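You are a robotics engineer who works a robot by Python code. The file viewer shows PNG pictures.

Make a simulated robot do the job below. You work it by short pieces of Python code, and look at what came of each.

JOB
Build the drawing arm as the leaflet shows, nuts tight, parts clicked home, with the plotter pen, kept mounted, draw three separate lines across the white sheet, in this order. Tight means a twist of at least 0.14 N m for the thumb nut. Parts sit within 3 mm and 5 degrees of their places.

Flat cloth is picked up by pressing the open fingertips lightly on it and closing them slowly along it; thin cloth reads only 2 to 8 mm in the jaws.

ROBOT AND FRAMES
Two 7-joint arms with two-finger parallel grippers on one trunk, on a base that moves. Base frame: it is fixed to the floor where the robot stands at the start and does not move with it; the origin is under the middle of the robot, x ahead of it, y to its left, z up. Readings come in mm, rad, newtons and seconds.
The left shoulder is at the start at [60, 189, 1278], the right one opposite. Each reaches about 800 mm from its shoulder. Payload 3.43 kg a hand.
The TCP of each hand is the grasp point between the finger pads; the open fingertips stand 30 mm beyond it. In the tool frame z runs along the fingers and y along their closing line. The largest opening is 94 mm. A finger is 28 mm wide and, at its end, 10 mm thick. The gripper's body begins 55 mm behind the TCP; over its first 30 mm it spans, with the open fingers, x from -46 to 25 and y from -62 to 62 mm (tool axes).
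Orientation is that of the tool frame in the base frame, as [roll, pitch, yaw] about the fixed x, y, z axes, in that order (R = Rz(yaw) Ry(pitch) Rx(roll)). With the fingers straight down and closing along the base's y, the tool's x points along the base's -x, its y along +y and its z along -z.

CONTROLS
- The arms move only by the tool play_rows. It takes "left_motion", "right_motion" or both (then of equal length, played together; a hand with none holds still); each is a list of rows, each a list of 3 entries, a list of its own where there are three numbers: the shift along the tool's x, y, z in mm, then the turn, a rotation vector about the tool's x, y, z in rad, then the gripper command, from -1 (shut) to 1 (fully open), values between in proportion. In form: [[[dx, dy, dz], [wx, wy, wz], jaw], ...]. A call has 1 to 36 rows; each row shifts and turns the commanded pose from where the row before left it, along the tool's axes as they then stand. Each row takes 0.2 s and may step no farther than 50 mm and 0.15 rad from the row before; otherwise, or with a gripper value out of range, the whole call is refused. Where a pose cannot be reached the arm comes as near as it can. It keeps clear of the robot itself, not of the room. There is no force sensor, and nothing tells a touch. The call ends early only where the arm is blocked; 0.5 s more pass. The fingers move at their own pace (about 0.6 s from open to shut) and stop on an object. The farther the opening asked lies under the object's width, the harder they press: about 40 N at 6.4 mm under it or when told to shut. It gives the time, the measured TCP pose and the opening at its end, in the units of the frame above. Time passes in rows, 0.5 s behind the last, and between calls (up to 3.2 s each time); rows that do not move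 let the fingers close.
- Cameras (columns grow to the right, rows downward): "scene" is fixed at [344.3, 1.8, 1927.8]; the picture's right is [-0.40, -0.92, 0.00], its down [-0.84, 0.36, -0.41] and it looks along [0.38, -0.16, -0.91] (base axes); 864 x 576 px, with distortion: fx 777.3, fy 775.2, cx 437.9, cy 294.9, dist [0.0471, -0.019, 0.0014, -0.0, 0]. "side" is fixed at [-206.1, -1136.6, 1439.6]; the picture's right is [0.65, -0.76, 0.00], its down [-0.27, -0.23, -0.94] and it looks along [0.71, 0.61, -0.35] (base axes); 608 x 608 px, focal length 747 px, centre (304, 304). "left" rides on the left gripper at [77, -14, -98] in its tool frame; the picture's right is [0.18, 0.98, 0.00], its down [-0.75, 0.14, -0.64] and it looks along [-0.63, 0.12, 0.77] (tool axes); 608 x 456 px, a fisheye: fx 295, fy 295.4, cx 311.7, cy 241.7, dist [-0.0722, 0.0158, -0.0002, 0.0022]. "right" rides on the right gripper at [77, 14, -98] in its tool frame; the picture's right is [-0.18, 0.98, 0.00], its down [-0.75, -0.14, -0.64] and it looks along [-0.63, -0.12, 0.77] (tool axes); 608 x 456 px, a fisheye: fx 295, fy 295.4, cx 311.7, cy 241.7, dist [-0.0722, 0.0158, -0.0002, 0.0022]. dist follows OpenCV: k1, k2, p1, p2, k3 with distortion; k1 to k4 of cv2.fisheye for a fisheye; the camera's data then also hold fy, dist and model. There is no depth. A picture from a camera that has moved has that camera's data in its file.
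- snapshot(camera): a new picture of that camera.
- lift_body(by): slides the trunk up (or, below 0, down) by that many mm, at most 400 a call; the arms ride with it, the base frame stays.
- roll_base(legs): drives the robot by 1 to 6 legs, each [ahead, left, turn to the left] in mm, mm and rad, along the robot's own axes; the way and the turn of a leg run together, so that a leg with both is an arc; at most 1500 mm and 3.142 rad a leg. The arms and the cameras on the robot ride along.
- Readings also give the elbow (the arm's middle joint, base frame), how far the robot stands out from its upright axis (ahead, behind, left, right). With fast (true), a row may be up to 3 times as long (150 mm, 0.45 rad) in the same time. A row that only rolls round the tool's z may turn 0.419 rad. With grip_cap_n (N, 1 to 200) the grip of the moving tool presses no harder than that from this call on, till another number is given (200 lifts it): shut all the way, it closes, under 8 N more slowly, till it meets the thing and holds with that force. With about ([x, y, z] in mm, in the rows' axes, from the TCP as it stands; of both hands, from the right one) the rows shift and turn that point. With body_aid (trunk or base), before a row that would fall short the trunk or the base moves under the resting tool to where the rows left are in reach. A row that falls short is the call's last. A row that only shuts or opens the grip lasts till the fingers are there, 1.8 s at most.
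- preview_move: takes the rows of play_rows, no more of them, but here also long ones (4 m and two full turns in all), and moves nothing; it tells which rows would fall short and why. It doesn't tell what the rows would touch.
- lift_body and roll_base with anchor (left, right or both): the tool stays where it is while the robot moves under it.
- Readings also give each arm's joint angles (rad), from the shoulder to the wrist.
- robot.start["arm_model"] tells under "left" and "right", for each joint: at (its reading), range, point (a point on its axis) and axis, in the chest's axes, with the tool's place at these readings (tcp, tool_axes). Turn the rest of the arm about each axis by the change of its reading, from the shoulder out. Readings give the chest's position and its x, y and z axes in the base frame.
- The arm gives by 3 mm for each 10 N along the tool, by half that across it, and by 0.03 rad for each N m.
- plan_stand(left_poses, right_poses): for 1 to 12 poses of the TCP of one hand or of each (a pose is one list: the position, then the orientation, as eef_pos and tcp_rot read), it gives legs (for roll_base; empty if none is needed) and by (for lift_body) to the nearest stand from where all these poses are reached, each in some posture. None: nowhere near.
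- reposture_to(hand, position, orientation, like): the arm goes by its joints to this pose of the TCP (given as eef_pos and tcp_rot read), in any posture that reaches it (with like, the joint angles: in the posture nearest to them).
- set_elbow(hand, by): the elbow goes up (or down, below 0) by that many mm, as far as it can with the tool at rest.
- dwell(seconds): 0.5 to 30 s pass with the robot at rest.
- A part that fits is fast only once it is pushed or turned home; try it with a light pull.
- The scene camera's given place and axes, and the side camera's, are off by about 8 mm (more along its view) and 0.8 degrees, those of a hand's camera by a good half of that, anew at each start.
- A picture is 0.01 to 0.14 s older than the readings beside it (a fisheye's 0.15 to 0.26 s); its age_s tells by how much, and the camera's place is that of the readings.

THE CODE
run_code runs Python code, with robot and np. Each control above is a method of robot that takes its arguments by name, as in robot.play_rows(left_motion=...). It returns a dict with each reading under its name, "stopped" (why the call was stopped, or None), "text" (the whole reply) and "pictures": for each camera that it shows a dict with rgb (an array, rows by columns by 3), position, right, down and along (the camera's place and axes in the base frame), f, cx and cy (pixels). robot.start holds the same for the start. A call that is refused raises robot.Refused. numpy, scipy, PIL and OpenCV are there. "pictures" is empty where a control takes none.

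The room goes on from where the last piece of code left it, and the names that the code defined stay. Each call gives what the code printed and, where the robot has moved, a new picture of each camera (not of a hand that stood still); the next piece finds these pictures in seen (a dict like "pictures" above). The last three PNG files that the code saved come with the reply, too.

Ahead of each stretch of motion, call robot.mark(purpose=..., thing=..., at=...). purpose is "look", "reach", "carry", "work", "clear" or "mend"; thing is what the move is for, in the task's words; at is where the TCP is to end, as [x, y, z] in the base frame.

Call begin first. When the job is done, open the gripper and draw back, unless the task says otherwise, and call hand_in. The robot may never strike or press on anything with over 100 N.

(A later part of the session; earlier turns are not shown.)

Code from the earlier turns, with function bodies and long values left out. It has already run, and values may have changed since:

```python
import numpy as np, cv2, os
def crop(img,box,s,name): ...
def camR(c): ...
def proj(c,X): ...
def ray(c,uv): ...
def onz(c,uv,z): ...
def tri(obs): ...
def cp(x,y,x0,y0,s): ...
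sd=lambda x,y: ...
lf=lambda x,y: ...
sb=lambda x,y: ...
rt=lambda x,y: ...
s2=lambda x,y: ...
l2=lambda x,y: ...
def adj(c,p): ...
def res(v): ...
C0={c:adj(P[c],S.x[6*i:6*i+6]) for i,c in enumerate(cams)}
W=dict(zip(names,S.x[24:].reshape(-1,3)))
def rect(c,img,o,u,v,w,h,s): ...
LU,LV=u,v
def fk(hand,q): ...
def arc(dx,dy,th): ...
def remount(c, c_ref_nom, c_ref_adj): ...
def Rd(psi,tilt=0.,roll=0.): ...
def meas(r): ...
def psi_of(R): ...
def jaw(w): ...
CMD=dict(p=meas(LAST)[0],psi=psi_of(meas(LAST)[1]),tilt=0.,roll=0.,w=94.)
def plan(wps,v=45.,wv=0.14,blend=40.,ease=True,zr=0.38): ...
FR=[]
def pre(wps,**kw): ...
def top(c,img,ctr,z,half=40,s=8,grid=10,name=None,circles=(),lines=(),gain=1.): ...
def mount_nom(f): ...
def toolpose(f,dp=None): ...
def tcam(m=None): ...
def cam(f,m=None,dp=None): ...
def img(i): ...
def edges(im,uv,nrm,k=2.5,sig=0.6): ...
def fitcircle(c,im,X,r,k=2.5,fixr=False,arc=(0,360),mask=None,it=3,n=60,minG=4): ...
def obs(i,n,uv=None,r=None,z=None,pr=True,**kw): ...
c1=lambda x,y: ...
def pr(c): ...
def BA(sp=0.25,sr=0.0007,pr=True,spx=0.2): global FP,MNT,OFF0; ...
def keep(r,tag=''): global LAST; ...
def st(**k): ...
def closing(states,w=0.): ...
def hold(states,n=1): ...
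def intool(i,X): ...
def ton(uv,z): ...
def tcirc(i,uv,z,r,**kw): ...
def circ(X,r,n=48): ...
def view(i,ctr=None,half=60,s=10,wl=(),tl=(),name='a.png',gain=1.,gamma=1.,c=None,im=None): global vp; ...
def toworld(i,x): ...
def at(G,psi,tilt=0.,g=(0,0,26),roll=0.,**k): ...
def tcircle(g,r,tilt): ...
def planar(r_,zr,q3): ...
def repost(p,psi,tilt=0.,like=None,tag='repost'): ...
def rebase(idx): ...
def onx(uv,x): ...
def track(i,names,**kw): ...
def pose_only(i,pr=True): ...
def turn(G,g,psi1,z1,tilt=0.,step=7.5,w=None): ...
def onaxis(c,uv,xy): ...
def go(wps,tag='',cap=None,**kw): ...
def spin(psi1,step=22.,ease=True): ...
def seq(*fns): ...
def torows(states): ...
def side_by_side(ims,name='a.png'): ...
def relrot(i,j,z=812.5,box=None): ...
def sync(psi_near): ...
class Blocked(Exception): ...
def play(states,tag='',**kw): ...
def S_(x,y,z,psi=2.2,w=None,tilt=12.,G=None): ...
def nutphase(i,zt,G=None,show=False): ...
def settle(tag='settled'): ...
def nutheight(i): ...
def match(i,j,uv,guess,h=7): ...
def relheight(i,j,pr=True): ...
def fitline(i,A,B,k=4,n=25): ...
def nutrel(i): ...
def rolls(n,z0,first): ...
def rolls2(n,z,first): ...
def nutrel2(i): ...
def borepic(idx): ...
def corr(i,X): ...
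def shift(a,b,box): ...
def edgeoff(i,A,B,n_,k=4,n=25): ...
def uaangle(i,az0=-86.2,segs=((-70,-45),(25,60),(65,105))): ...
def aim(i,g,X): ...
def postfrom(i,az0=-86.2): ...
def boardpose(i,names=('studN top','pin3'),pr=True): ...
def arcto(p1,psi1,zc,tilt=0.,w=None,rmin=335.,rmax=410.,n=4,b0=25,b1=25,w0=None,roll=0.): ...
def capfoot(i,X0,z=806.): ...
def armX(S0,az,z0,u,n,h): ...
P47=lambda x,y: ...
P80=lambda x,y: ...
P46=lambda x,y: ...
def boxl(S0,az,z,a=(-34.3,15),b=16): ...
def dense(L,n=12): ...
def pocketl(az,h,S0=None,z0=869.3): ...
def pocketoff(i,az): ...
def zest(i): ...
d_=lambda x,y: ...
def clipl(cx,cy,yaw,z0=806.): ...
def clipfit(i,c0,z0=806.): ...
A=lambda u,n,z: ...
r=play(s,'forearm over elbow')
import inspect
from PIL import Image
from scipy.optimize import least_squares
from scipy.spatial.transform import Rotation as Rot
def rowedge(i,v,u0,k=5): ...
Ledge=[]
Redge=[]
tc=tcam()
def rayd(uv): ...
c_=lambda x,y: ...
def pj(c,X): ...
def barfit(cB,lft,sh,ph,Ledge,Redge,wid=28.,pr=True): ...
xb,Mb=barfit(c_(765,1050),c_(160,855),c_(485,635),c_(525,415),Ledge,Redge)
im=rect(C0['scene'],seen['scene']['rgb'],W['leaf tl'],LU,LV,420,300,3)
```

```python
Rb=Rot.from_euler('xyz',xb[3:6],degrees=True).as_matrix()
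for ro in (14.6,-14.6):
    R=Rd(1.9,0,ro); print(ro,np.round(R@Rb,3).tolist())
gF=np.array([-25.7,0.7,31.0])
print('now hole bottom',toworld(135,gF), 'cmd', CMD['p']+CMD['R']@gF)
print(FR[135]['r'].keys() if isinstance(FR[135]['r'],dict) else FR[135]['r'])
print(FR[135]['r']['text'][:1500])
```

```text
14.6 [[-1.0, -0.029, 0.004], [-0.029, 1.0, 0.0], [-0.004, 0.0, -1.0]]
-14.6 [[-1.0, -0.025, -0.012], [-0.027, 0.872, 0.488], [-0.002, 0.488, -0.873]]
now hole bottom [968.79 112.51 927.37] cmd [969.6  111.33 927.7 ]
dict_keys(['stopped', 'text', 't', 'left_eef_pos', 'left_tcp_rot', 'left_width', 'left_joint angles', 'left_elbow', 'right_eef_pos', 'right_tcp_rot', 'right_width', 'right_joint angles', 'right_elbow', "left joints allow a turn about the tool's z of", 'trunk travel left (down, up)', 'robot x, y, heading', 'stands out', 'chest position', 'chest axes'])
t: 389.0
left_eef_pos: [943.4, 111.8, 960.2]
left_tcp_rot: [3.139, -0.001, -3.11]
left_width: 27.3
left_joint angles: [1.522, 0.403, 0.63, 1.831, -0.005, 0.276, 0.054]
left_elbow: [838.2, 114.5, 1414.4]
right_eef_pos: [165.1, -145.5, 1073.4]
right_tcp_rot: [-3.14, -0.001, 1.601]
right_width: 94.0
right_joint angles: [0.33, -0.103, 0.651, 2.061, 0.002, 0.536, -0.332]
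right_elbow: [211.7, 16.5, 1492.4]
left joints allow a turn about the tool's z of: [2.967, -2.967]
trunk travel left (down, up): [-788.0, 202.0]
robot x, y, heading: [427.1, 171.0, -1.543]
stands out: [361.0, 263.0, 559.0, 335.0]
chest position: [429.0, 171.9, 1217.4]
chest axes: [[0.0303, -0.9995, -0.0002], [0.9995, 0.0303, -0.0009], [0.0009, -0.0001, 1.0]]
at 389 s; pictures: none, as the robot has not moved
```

```python
S0=np.array([962.3,246.6])
def ualines(az):
    L=[]
    for n in (-16,16):
        L.append(dense([armX(S0,az,869.4,-75,n,0),armX(S0,az,869.4,117,n,0)]))
    L.append(circ(armX(S0,az,908,135.3,0,0),14)); L.append(circ(armX(S0,az,920.9,135.3,0,0),3))
    L.append(circ(armX(S0,az,909,-58,0,0),7)); L.append(circ(armX(S0,az,882,0,0,0),7))
    L.append(circ(W['studN top'],3))
    return L
print(armX(S0,-87.8,869.4,135.3,0,0),armX(S0,-87.8,869.4,135.3,10,0))
view(132,ctr=(410,170),half=170,s=4,wl=ualines(-87.8),name='a.png')
view(135,ctr=(400,200),half=150,s=4,wl=ualines(-87.8),name='b.png')
```

```text
[967.49 111.4  869.4 ] [977.49 111.78 869.4 ]
view origin 240 0 scale 4
view origin 250 50 scale 4
at 389 s; pictures: a.png, b.png
```

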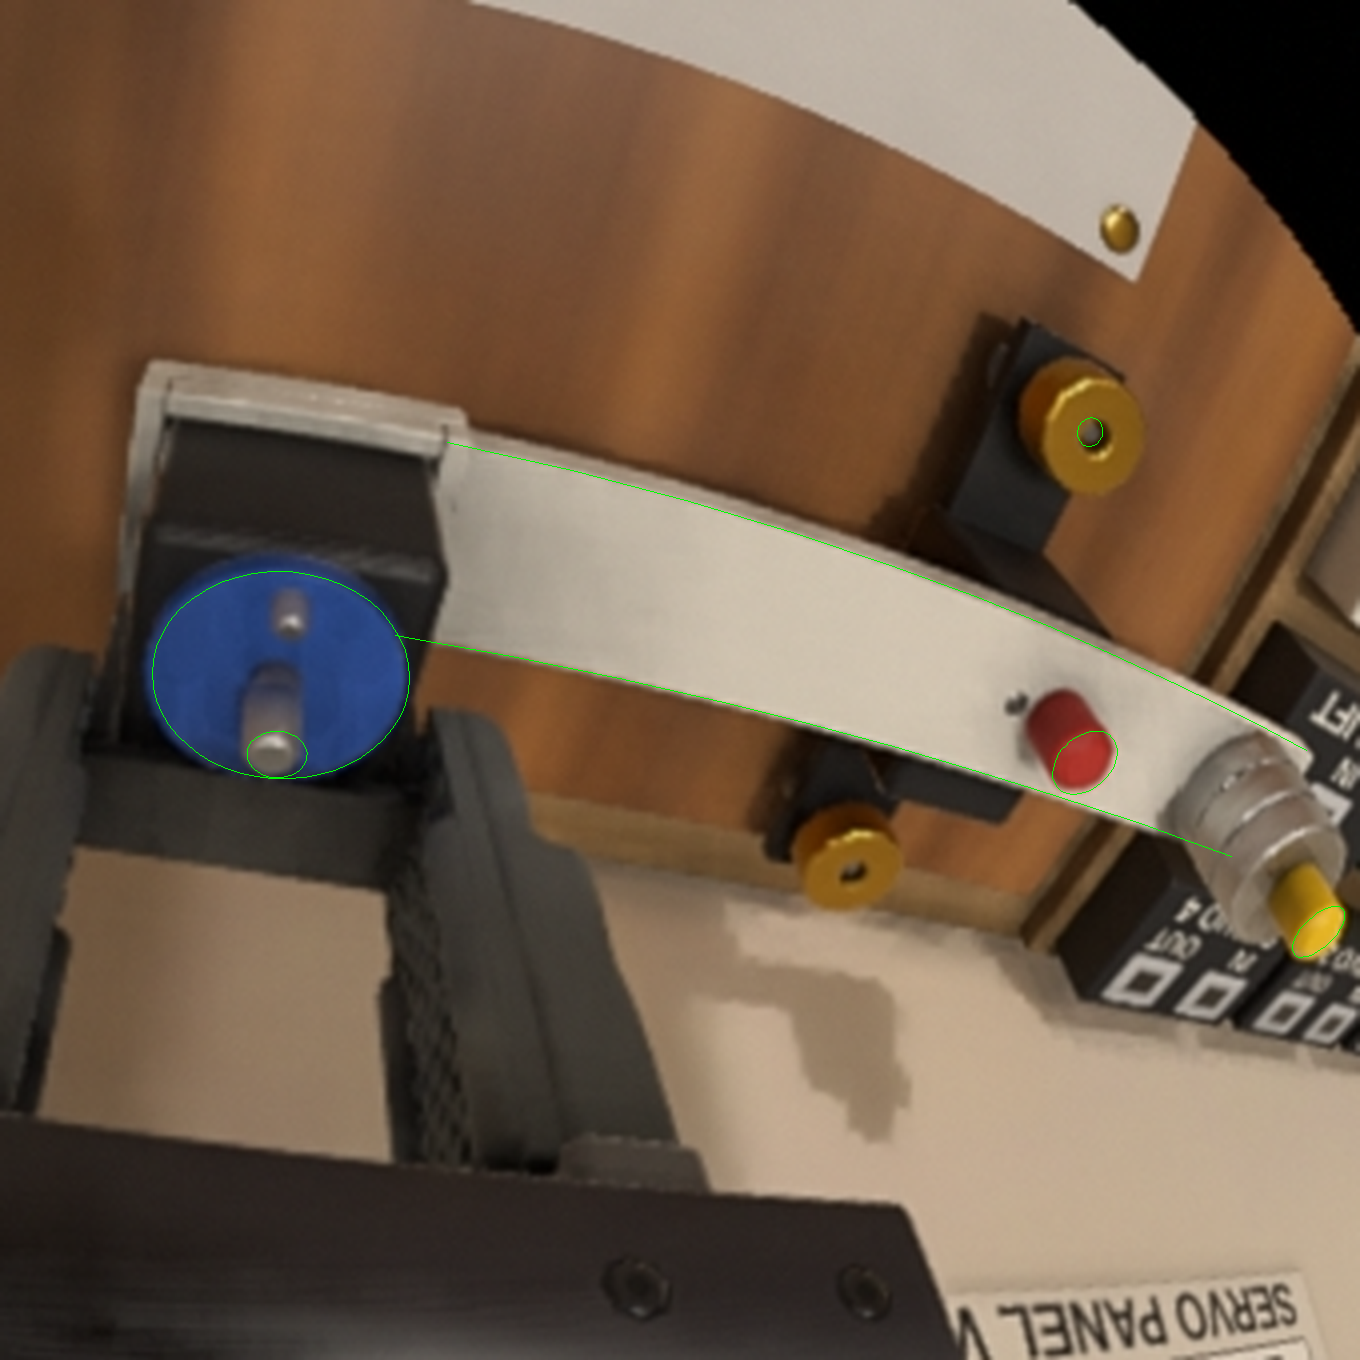

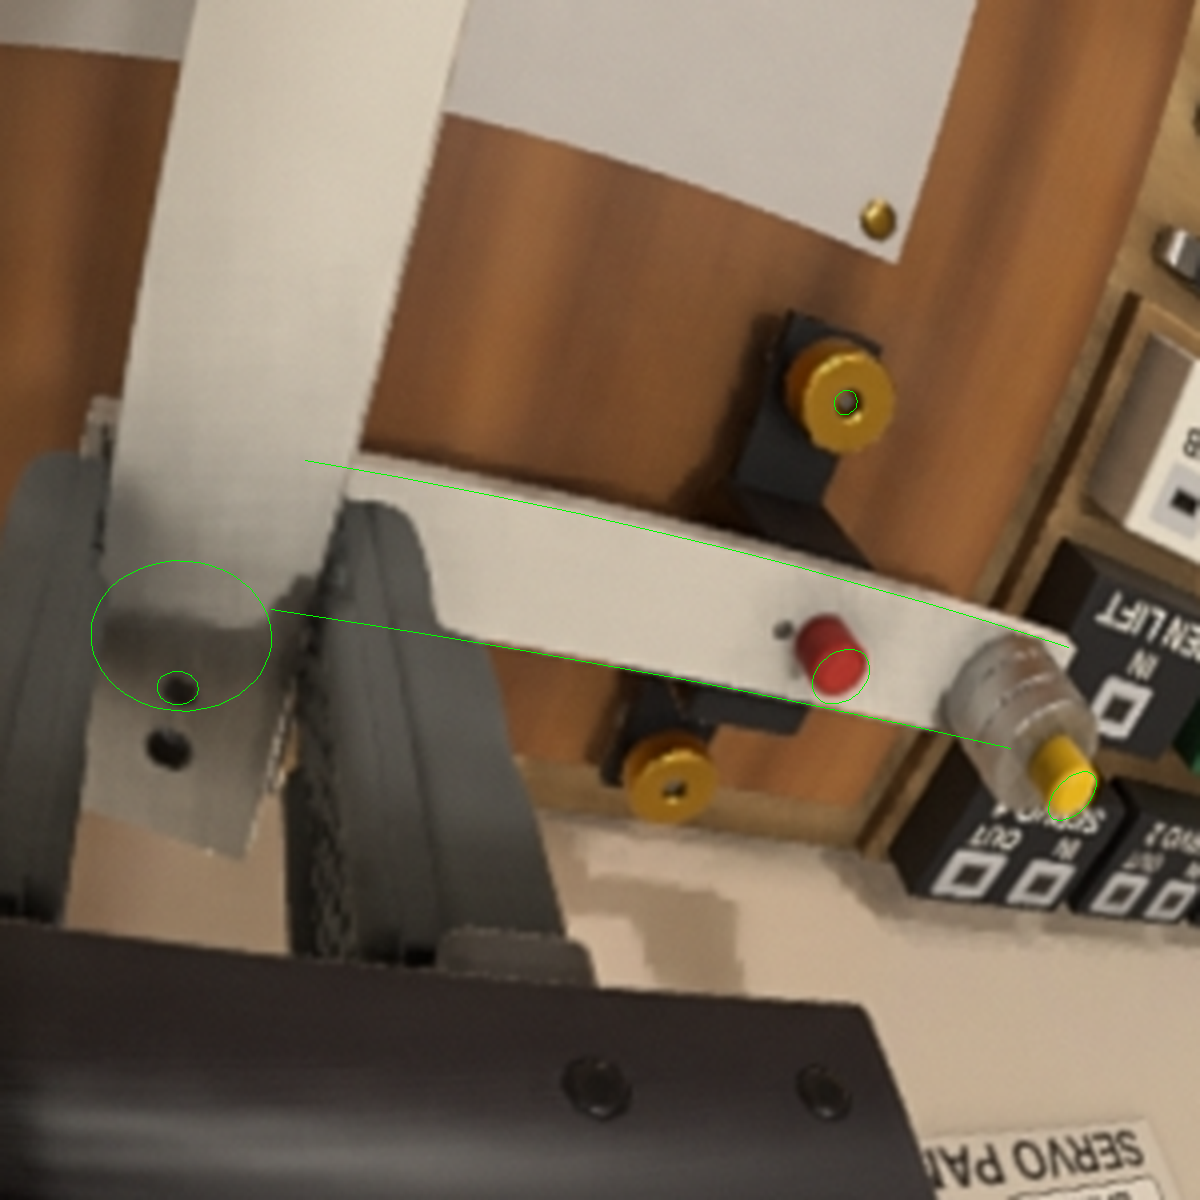

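```python
Gc=np.array([968.2,110.0,927.0])
s1=at(Gc,1.9,0,gF,14.6)
print(s1)
g_now=CMD['p']+CMD['R']@gF
sts=[]
for t in (0.2,0.5,0.8,1.0):
    sts.append(at(g_now+(Gc-g_now)*t,1.6+0.3*t,0,gF,14.6*t))
print([np.round(s['p'],1) for s in sts])
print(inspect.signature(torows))
rows=torows(sts)
print(np.round(np.array([r[0]+r[1] for r in rows]),3) if isinstance(rows[0][0],list) else rows)
r=robot.preview_move(left_motion=rows); print(r['text'][:1500])
```

```text
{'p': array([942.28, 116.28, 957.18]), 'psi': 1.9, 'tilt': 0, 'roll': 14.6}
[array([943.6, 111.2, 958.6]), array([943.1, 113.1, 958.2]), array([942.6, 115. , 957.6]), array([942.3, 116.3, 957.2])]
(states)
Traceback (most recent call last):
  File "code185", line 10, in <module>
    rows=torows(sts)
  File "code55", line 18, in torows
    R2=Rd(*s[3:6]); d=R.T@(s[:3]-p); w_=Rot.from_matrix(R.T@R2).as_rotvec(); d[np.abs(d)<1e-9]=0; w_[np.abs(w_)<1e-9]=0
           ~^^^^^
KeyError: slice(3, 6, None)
at 389 s; pictures: none, as the robot has not moved
```

```python
sts=[st(**at(g_now+(Gc-g_now)*t,1.6+0.3*t,0,gF,14.6*t)) for t in (0.2,0.5,0.8,1.0)]
print(np.round(sts,2))
sts=hold(sts,3)
rows=torows(sts)
print(rows if not isinstance(rows,tuple) else rows[0])
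r=robot.preview_move(left_motion=rows if not isinstance(rows,tuple) else rows[0]); print(r['text'][:1500])
```

```text
[[943.61 111.2  958.56   1.66   0.     2.92   0.  ]
 [943.11 113.12 958.19   1.75   0.     7.3    0.  ]
 [942.61 115.03 957.64   1.84   0.    11.68   0.  ]
 [942.28 116.28 957.18   1.9    0.    14.6    0.  ]]
[[[0.28854385357045925, 1.2959991870867735, 0.1445901927193063], [0.050963609500509696, -2.6684485973104603e-05, -0.0010469708850683124], -1.0], [[0.43692323061218524, 1.9550972989132547, 0.26848976022400706], [0.07644540551582872, -0.000139941975983628, -0.001564934279415627], -1.0], [[0.44121246537953396, 1.974651412939911, 0.2993797991624862], [0.07644540551582871, -0.0002590488460102219, -0.0015496763374695615], -1.0], [[0.2961705729456685, 1.3314029619933263, 0.19896194267791378], [0.050963609500509724, -0.00023808645731262503, -0.0010198896679625247], -1.0], [[0.0, 0.0, 0.0], [0.0, 0.0, 0.0], -1.0], [[0.0, 0.0, 0.0], [0.0, 0.0, 0.0], -1.0], [[0.0, 0.0, 0.0], [0.0, 0.0, 0.0], -1.0]]
every row is in reach
at 389 s; pictures: scene, side
```

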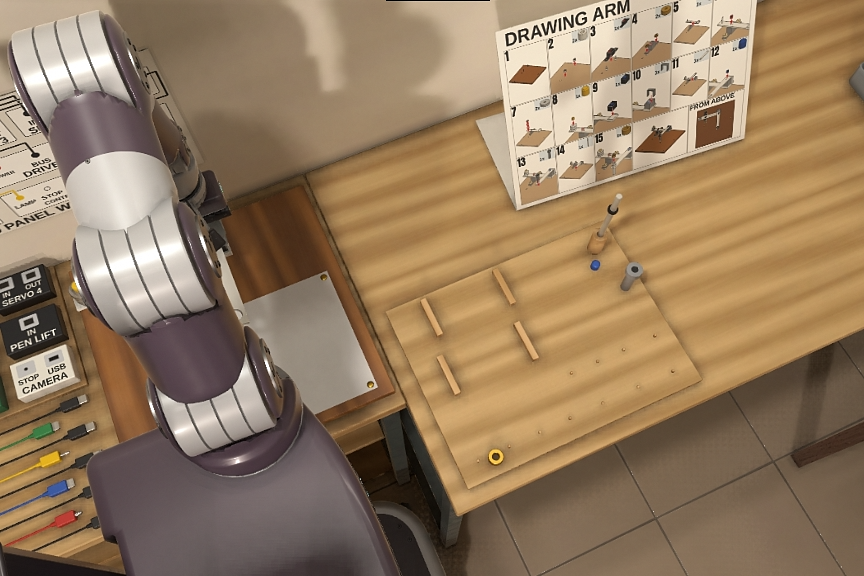

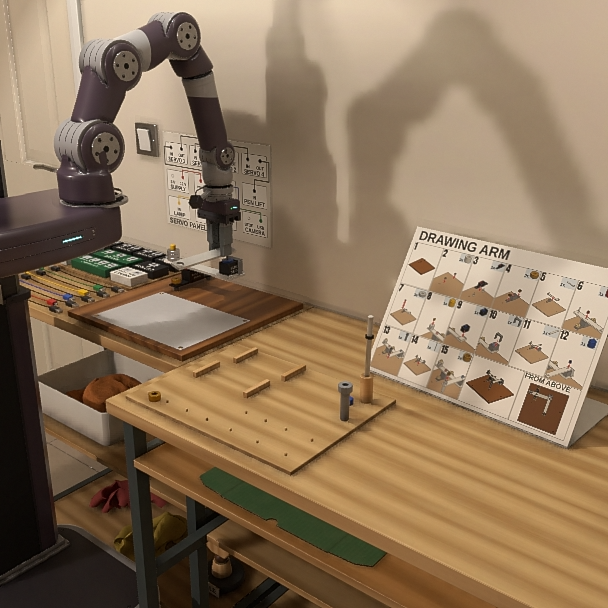

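```python
sts=[st(**at(g_now+(Gc-g_now)*t,1.6+0.3*t,0,gF,14.6*t)) for t in (0.1,0.3,0.52,0.74,0.92,1.0)]
robot.mark(purpose="carry",thing="forearm",at=[942.3,116.3,957.2])
play(hold(sts,3),'forearm levelled')
i=len(FR)-1
print(i,FR[i]['p'],FR[i]['w'],FR[i]['r']['left_joint angles'])
boardpose(i,('studN top','pin3','pin2'))
print('hole bottom',toworld(i,gF))
view(i,ctr=(400,200),half=150,s=4,wl=ualines(-87.8),name='b.png')
```

```text
F136 forearm levelled t=390.9 cmd=[942.28 116.28 957.18] psi=1.9 camerr=[-0.6   0.42  1.13] readerr=[0.82 1.72 1.12] roterr(mrad)=[ 0.95 -1.3   2.73] readrot=[ 0.26 -0.99  3.43] w=27.3 j=[1.7, 0.326, 0.808, 1.698, 0.663, 0.419, -0.747] chestz=1217.4 stopped=None
136 [943.1 118.  958.3] 27.3 [1.7, 0.326, 0.808, 1.698, 0.663, 0.419, -0.747]
136 studN top [915.98 244.88 841.19] r 1.87 e 0.09 ok 1.00 [496.66 177.16]
136 pin3 [875.23 253.19 812.55] r 5.33 e 0.12 ok 1.00 [511.37 130.11]
136 pin2 [885.14 -25.88 812.54] r 5.26 e 0.12 ok 1.00 [210.86  48.8 ]
dp [ 0.08  0.3  -1.46] true-cmd [-0.52  0.72 -0.33] res [-0.25  0.    0.11 -0.02  0.19 -0.04]
hole bottom [967.74 110.82 926.69]
view origin 250 50 scale 4
at 391 s; pictures: scene, left, side, b.png
```

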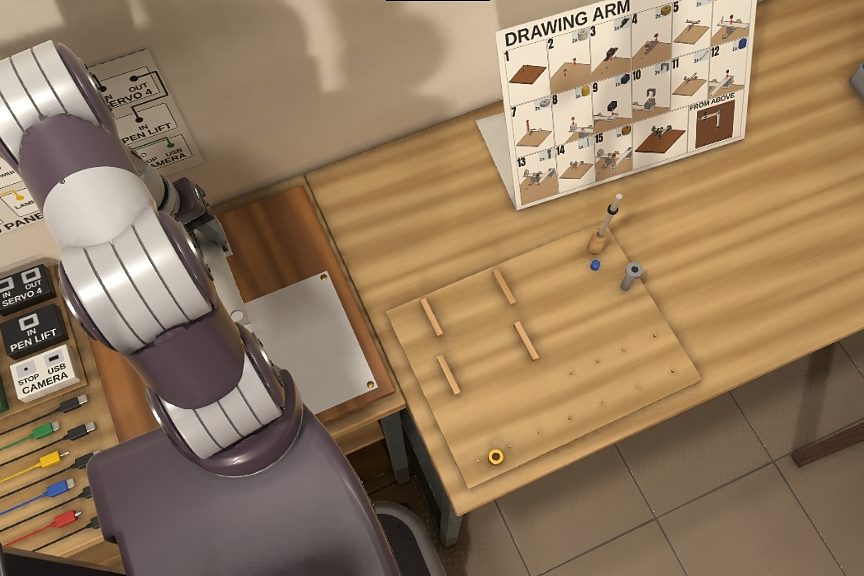

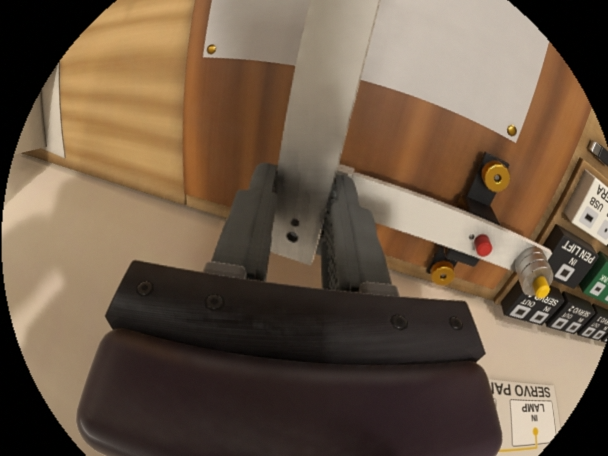

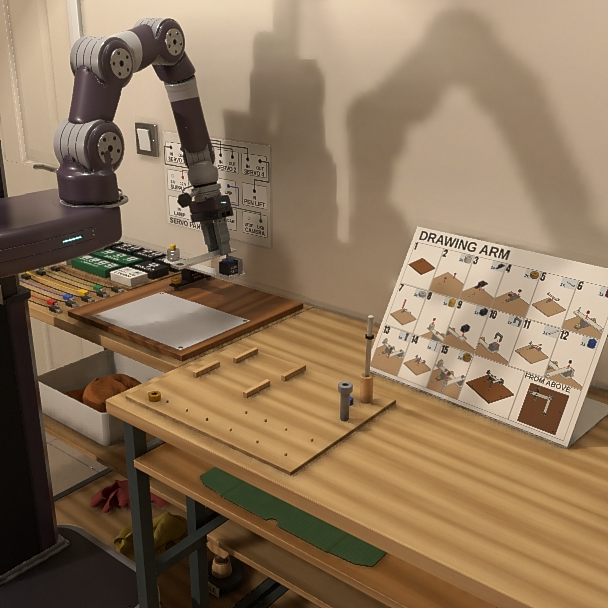

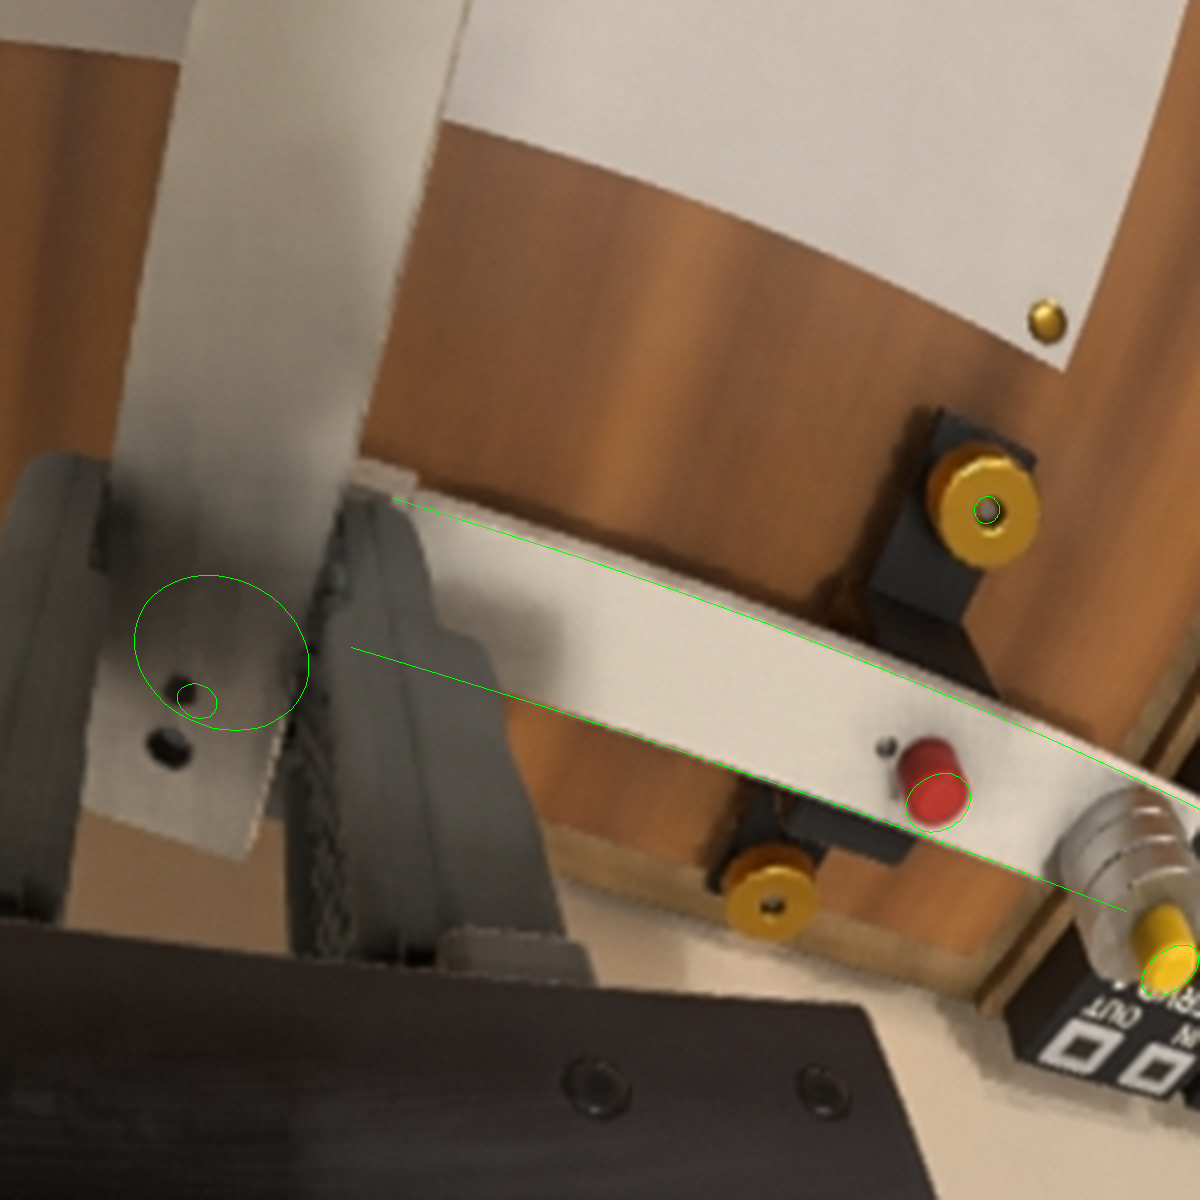

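```python
view(132,ctr=(355,108),half=20,s=15,name='a.png'); A=Image.open('a.png').copy()
view(136,ctr=(352,172),half=20,s=15,name='b.png'); B=Image.open('b.png').copy()
view(126,ctr=(350,84),half=20,s=15,name='c.png'); C=Image.open('c.png').copy()
im=Image.new('RGB',(1800,600)); im.paste(A,(0,0)); im.paste(B,(600,0)); im.paste(C,(1200,0)); im.save('a.png')
import os; os.remove('b.png'); os.remove('c.png')
for i in (126,132):
    c=cam(FR[i])
    print(i,fitcircle(c,img(i),np.array([967.4,111,908.]),14,k=2.5,arc=(-110,110)))
for i in (132,135,136):
    for seg in ((70,100),(30,60),(-40,-15)):
        for n in (-16,16):
            zz=863.4 if n<0 else 869.4
            try: print(i,seg,n,edgeoff(i,armX(S0,-87.8,zz,seg[0],n,0),armX(S0,-87.8,zz,seg[1],n,0),np.array([1,0.04,0]),2.5))
            except Exception as e: print('ERR',e)
```

```text
view origin 335 88 scale 15
view origin 332 152 scale 15
view origin 330 64 scale 15
126 (array([965.28, 111.4 , 908.  ]), np.float64(13.993902577058645), np.float64(0.06476293542799244), np.float64(1.0))
132 (array([967.71, 110.78, 908.  ]), np.float64(14.20461244618899), np.float64(0.12768942785704832), np.float64(1.0))
132 (70, 100) -16 -0.23964217328467205
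132 (70, 100) 16 0.18010591767505624
132 (30, 60) -16 -0.09105335349880966
132 (30, 60) 16 0.5012783716935604
132 (-40, -15) -16 0.33288529381666354
132 (-40, -15) 16 0.8313725741844951
135 (70, 100) -16 -1.0514326374881389
135 (70, 100) 16 -1.5626691104186374
135 (30, 60) -16 -0.9873205931426463
135 (30, 60) 16 -0.734863350328321
135 (-40, -15) -16 -0.6108707683578903
135 (-40, -15) 16 -0.415897155846992
136 (70, 100) -16 -0.7011691801581333
136 (70, 100) 16 -0.44807741288261543
136 (30, 60) -16 -0.520058521164295
136 (30, 60) 16 -0.2297816002817256
136 (-40, -15) -16 -0.11288217281177867
136 (-40, -15) 16 0.12890422106813157
at 391 s; pictures: a.png
```

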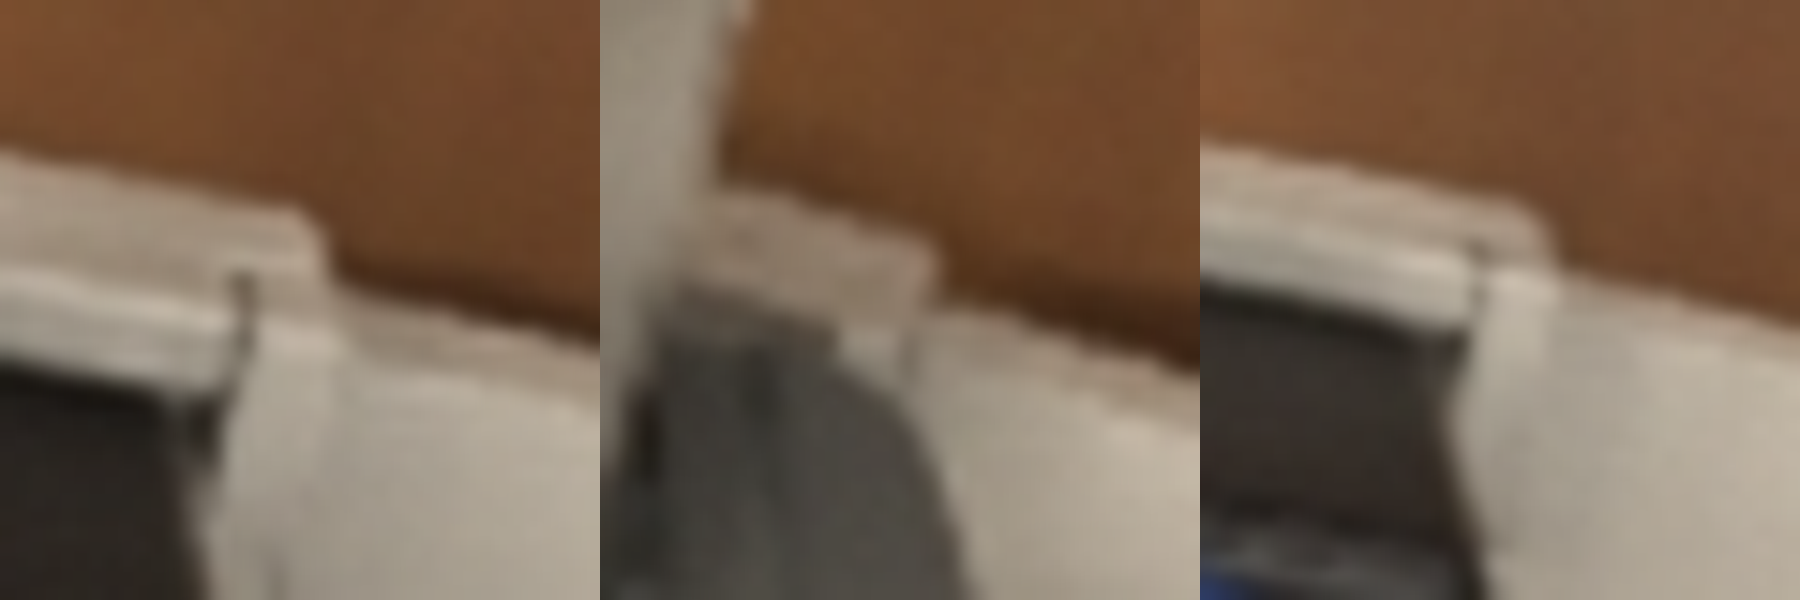

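```python
k132=onz(cam(FR[132]),cp(305,207,335,88,15),863.4)
k136=onz(cam(FR[136]),cp(940-600,240,332,152,15),863.4)
k126=onz(cam(FR[126]),cp(1530-1200,203,330,64,15),863.4)
print(k132,k136,k126)
print('shaft from 132',np.array([967.71,110.78])+(k136-k132).ravel()[:2],'from 126',np.array([965.28,111.4])+(k136-k126).ravel()[:2])
print('hole bottom',toworld(136,gF))
for i in (126,132):
    c=cam(FR[i])
    print(i,'shaft top',fitcircle(c,img(i),np.array([967.4 if i==132 else 965.3,111,920.9]),2.5,k=1.2))
```

```text
[947.27 130.66 863.4 ] [946.82 131.79 863.4 ] [945.6  131.34 863.4 ]
shaft from 132 [967.26 111.91] from 126 [966.5  111.85]
hole bottom [967.74 110.82 926.69]
126 shaft top (array([965.3 , 111.22, 920.9 ]), np.float64(2.6015589480731256), np.float64(0.16363534947913788), np.float64(1.0))
132 shaft top (array([967.67, 110.75, 920.9 ]), np.float64(2.5082411301498997), np.float64(0.09954369268020771), np.float64(1.0))
at 391 s; pictures: none, as the robot has not moved
```

```python
Gc=np.array([967.9,110.6,922.7])
robot.mark(purpose="carry",thing="forearm",at=[942.0,116.9,953])
sts=[st(**at([968.05,110.3,924.6],1.9,0,gF,14.6)),st(**at(Gc,1.9,0,gF,14.6))]
play(hold(sts,3),'forearm near')
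i=len(FR)-1
boardpose(i,('studN top','pin3','pin2'))
print('hole bottom',toworld(i,gF))
def uacheck(i,az=-87.8):
    out=[]
    for seg in ((70,100),(30,60),(-40,-15)):
        for n in (-16,16):
            zz=863.4 if n<0 else 869.4
            out.append(edgeoff(i,armX(S0,az,zz,seg[0],n,0),armX(S0,az,zz,seg[1],n,0),np.array([1,0.04,0]),2.5))
    return np.round(out,2)
print(uacheck(132),uacheck(i))
view(i,ctr=(352,172),half=20,s=15,name='b.png')
view(i,ctr=(300,235),half=40,s=15,name='a.png',gamma=0.7,tl=[circ(Mb((0,0,0)),0.2)])
```

```text
F137 forearm near t=392.0 cmd=[941.98 116.88 952.88] psi=1.9 camerr=[-1.08  1.23  1.1 ] readerr=[-0.08  1.32  2.22] roterr(mrad)=[-1.05  0.53  2.86] readrot=[ 2.26 -0.92  3.43] w=27.3 j=[1.703, 0.333, 0.819, 1.689, 0.672, 0.414, -0.761] chestz=1217.4 stopped=None
137 studN top [916.56 245.02 841.19] r 2.62 e 0.12 ok 1.00 [495.96 179.6 ]
137 pin3 [874.86 253.62 812.55] r 5.33 e 0.11 ok 1.00 [511.8  130.94]
137 pin2 [885.06 -25.72 812.54] r 5.27 e 0.02 ok 1.00 [207.57  49.24]
dp [ 0.47  0.82 -1.14] true-cmd [-0.61  2.05 -0.04] res [ 0.15 -0.37 -0.17  0.36  0.05  0.08]
hole bottom [967.3  112.7  922.67]
[-0.24  0.18 -0.09  0.5   0.33  0.83] [-0.99 -0.89 -0.92 -0.8  -0.68 -0.62]
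view origin 332 152 scale 15
view origin 260 195 scale 15
at 392 s; pictures: scene, left, side, b.png, a.png
```

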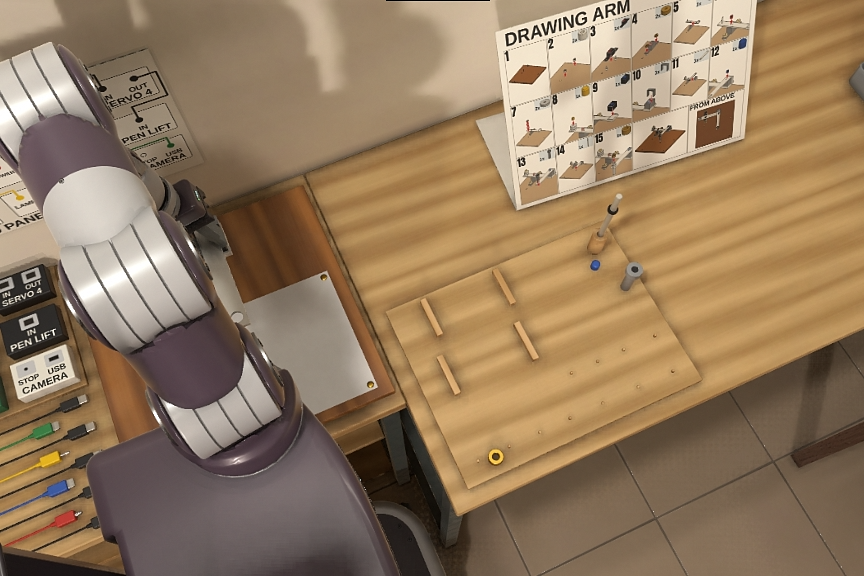

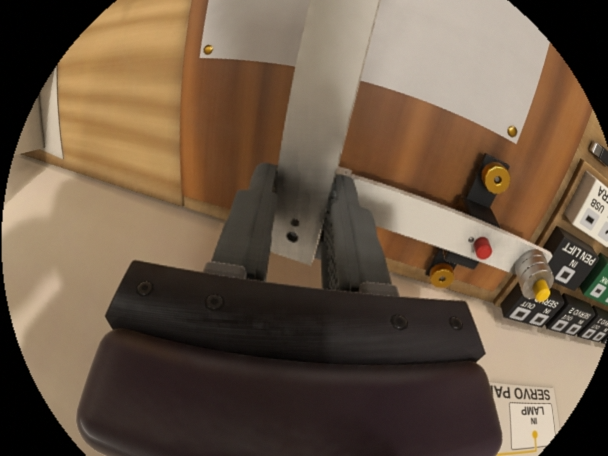

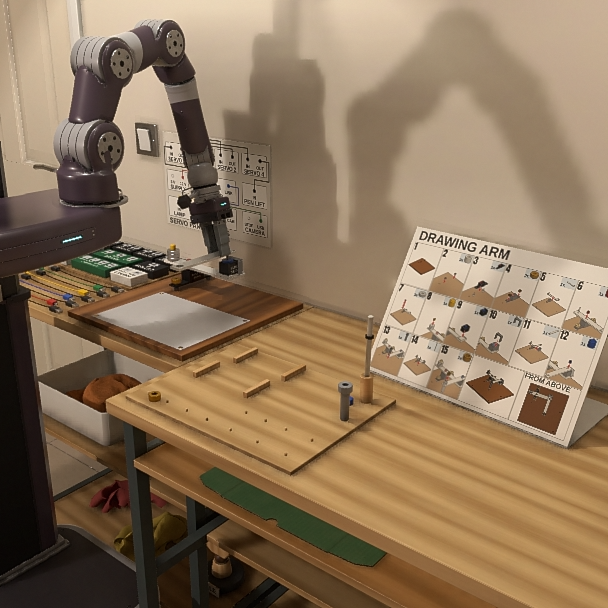

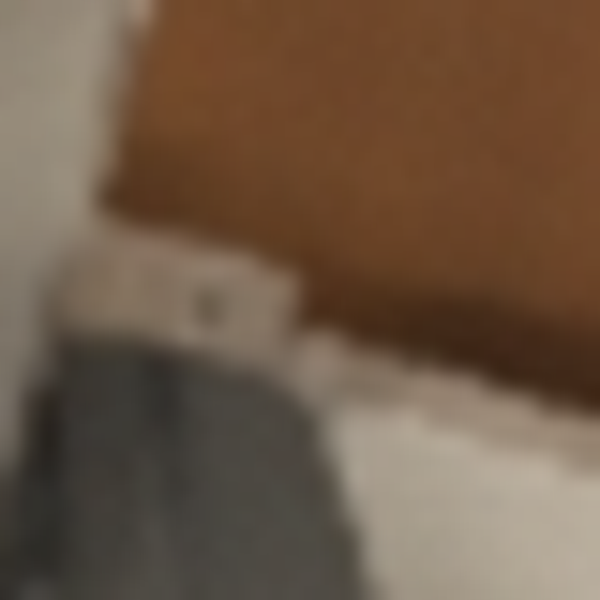

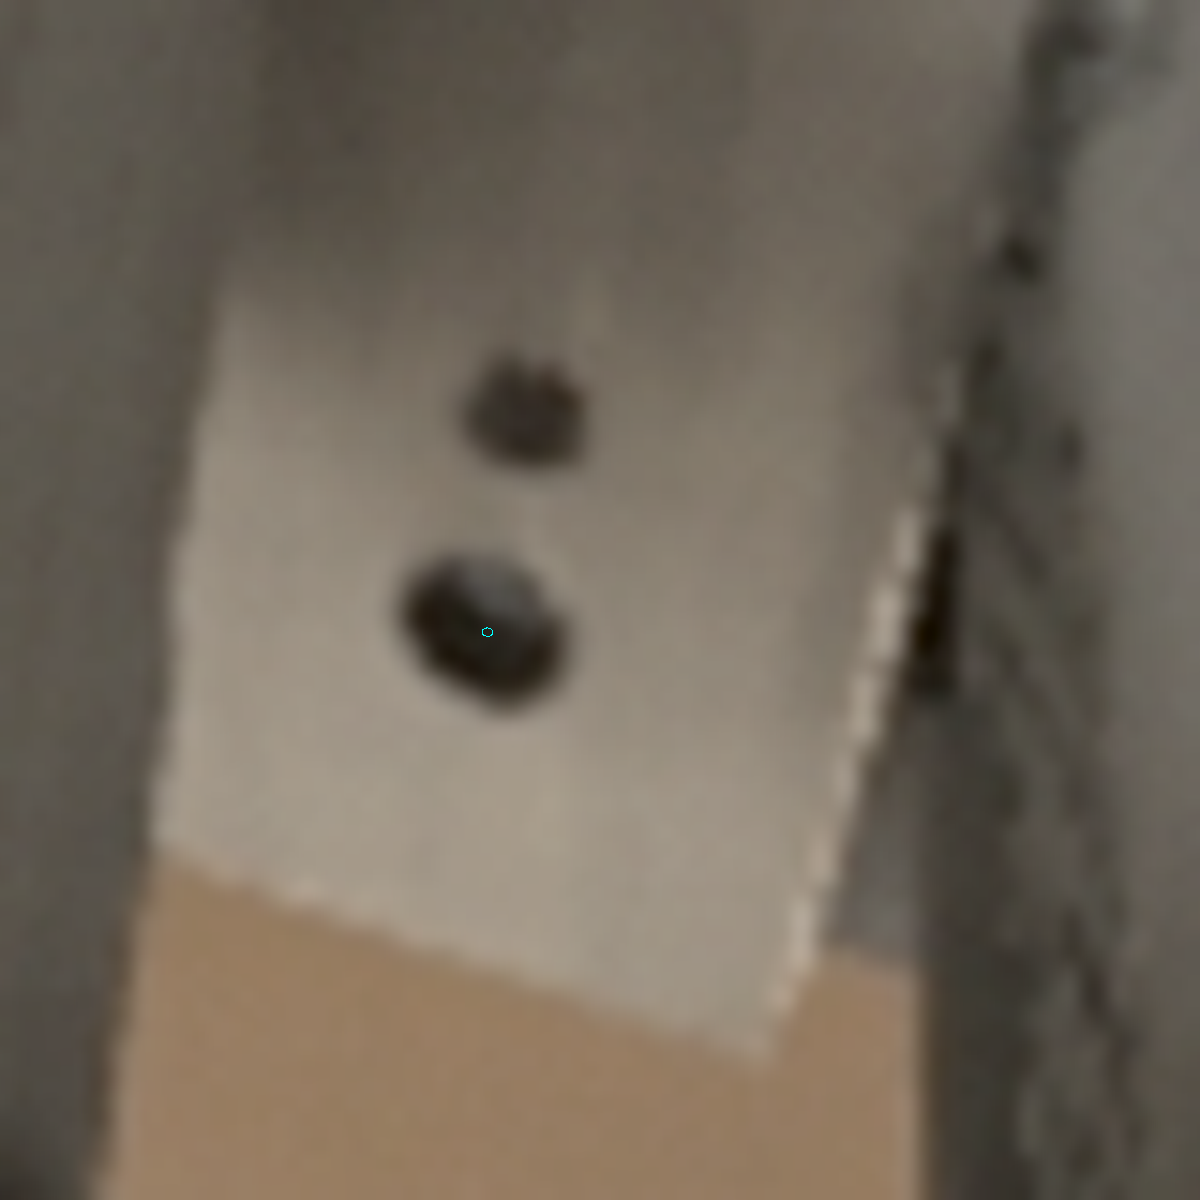

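```python
k137=onz(cam(FR[137]),cp(300,268,332,152,15),863.4); print(k137,'shaft',np.array([967.71,110.78])+(k137-k132).ravel()[:2])
Gc=np.array([967.45,109.45,916.9])
robot.mark(purpose="carry",thing="forearm",at=[941.5,115.7,947])
sts=[st(**at([Gc[0],Gc[1],z],1.9,0,gF,14.6)) for z in (922.4,921.6,920.2,918.6,916.9)]
play(hold(sts,2),'forearm threaded')
i=len(FR)-1
boardpose(i,('studN top','pin3','pin2'))
print('hole bottom',toworld(i,gF), uacheck(i))
view(i,ctr=(300,235),half=40,s=15,name='a.png',gamma=0.7,tl=[circ(Mb((0,0,0)),0.2)])
```

```text
[946.59 132.11 863.4 ] shaft [967.03 112.23]
F138 forearm threaded t=393.5 cmd=[941.53 115.73 947.08] psi=1.9 camerr=[-0.83  0.27  1.62] readerr=[0.27 1.67 0.82] roterr(mrad)=[ 2.93 -1.35  5.47] readrot=[ 1.3  -1.96  4.43] w=27.3 j=[1.696, 0.344, 0.833, 1.676, 0.689, 0.401, -0.771] chestz=1219.0 stopped=None
138 studN top [915.54 244.94 841.19] r 2.10 e 0.19 ok 1.00 [499.51 182.82]
138 pin3 [874.72 253.57 812.55] r 5.32 e 0.13 ok 1.00 [515.11 133.96]
138 pin2 [885.12 -25.71 812.54] r 5.27 e 0.11 ok 1.00 [205.26  49.8 ]
dp [ 0.39  0.71 -1.3 ] true-cmd [-0.43  0.98  0.32] res [-0.1   0.12 -0.1  -0.02  0.19 -0.15]
hole bottom [967.09 110.64 917.24] [-0.68 -0.33 -0.4  -0.11  0.    0.37]
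view origin 260 195 scale 15
at 394 s; pictures: scene, left, side, a.png
```

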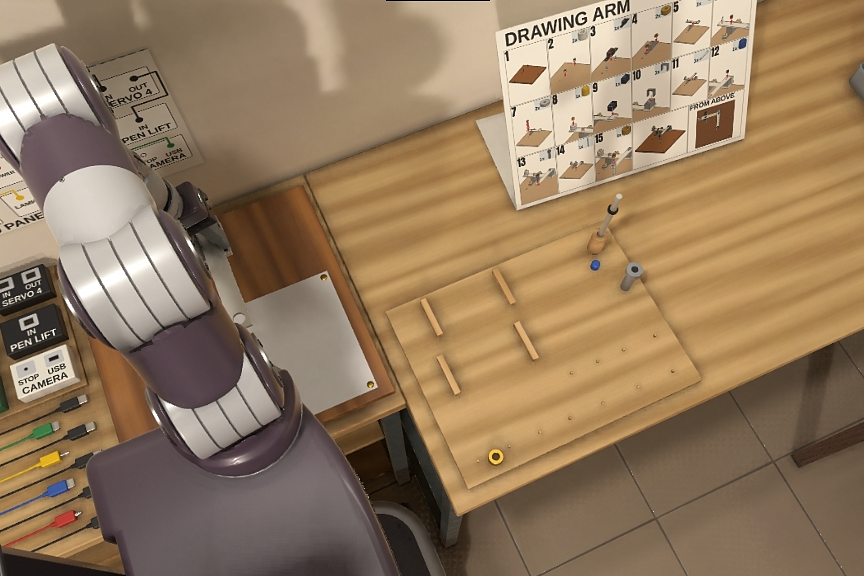

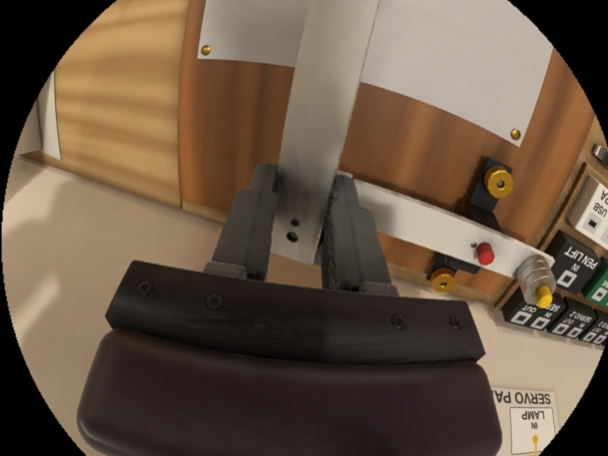

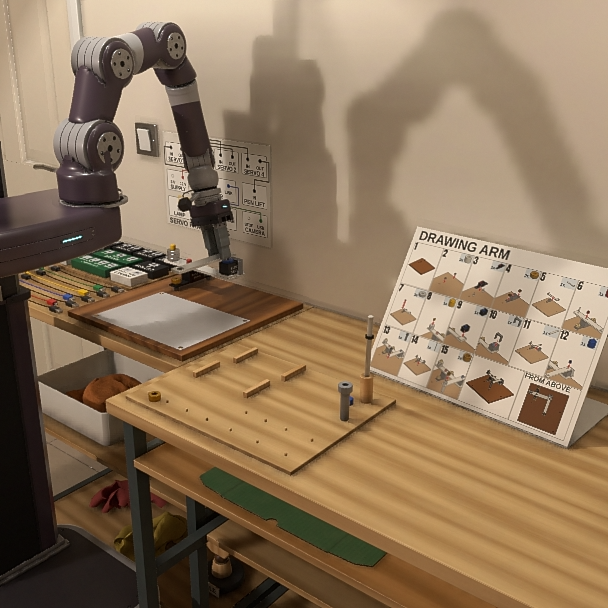

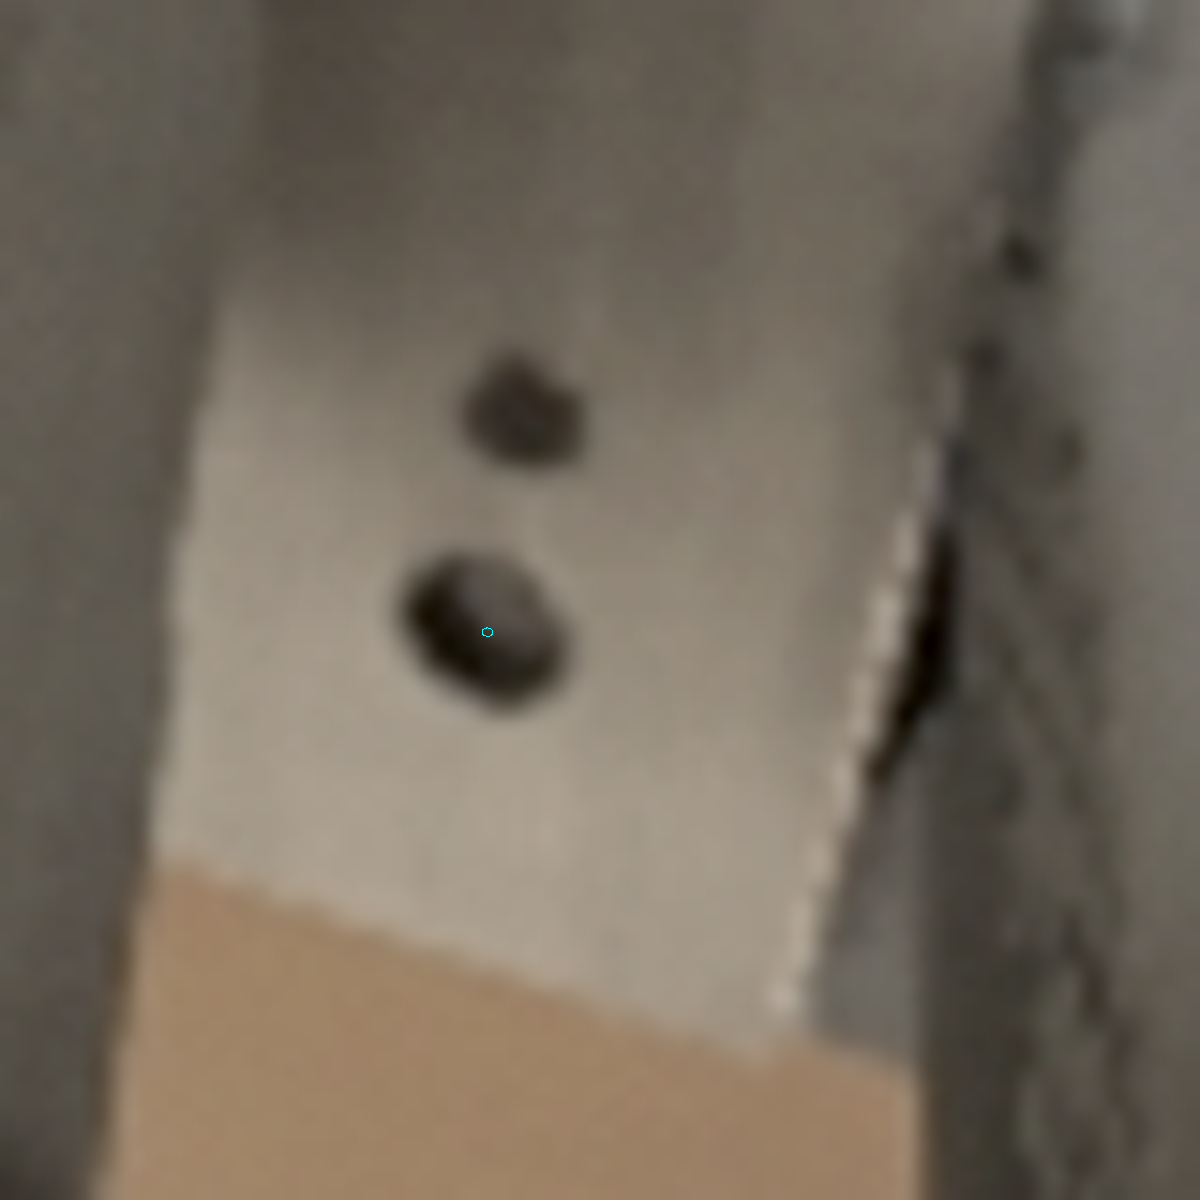

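```python
robot.mark(purpose="work",thing="forearm",at=[941.5,115.9,938])
Gc=np.array([967.45,109.7,901.8])
sts=[st(**at([Gc[0],Gc[1],z],1.9,0,gF,14.6)) for z in (915,912.5,910,907.5,905,903,901.8)]
play(hold(sts,2),'forearm pressed')
i=len(FR)-1
boardpose(i,('studN top','pin3','pin2'))
print('hole bottom',toworld(i,gF), uacheck(i))
view(i,ctr=(300,235),half=40,s=15,name='a.png',gamma=0.7,tl=[circ(Mb((0,0,0)),0.2),circ(Mb((10,0,0)),0.2),circ(Mb((-16,14,0)),0.2)])
```

```text
F139 forearm pressed t=395.4 cmd=[941.53 115.98 931.98] psi=1.9 camerr=[-1.07  1.14  7.41] readerr=[1.47 1.92 7.52] roterr(mrad)=[  1.78 -10.14   4.56] readrot=[  2.64 -11.92   3.44] w=27.3 j=[1.698, 0.361, 0.864, 1.644, 0.726, 0.386, -0.813] chestz=1218.3 stopped=None
139 studN top [915.71 244.51 841.19] r 2.37 e 0.16 ok 1.00 [503.26 186.81]
139 pin3 [874.84 253.37 812.55] r 5.29 e 0.13 ok 1.00 [519.81 135.73]
139 pin2 [885.03 -25.72 812.54] r 5.29 e 0.01 ok 1.00 [199.11  48.92]
dp [ 0.9   0.31 -1.33] true-cmd [-0.17  1.45  6.08] res [ 0.03  0.1  -0.2  -0.05  0.16 -0.05]
hole bottom [967.62 111.31 908.14] [-0.56 -0.33 -0.48 -0.23 -0.33 -0.12]
view origin 260 195 scale 15
at 395 s; pictures: scene, left, side, a.png
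```

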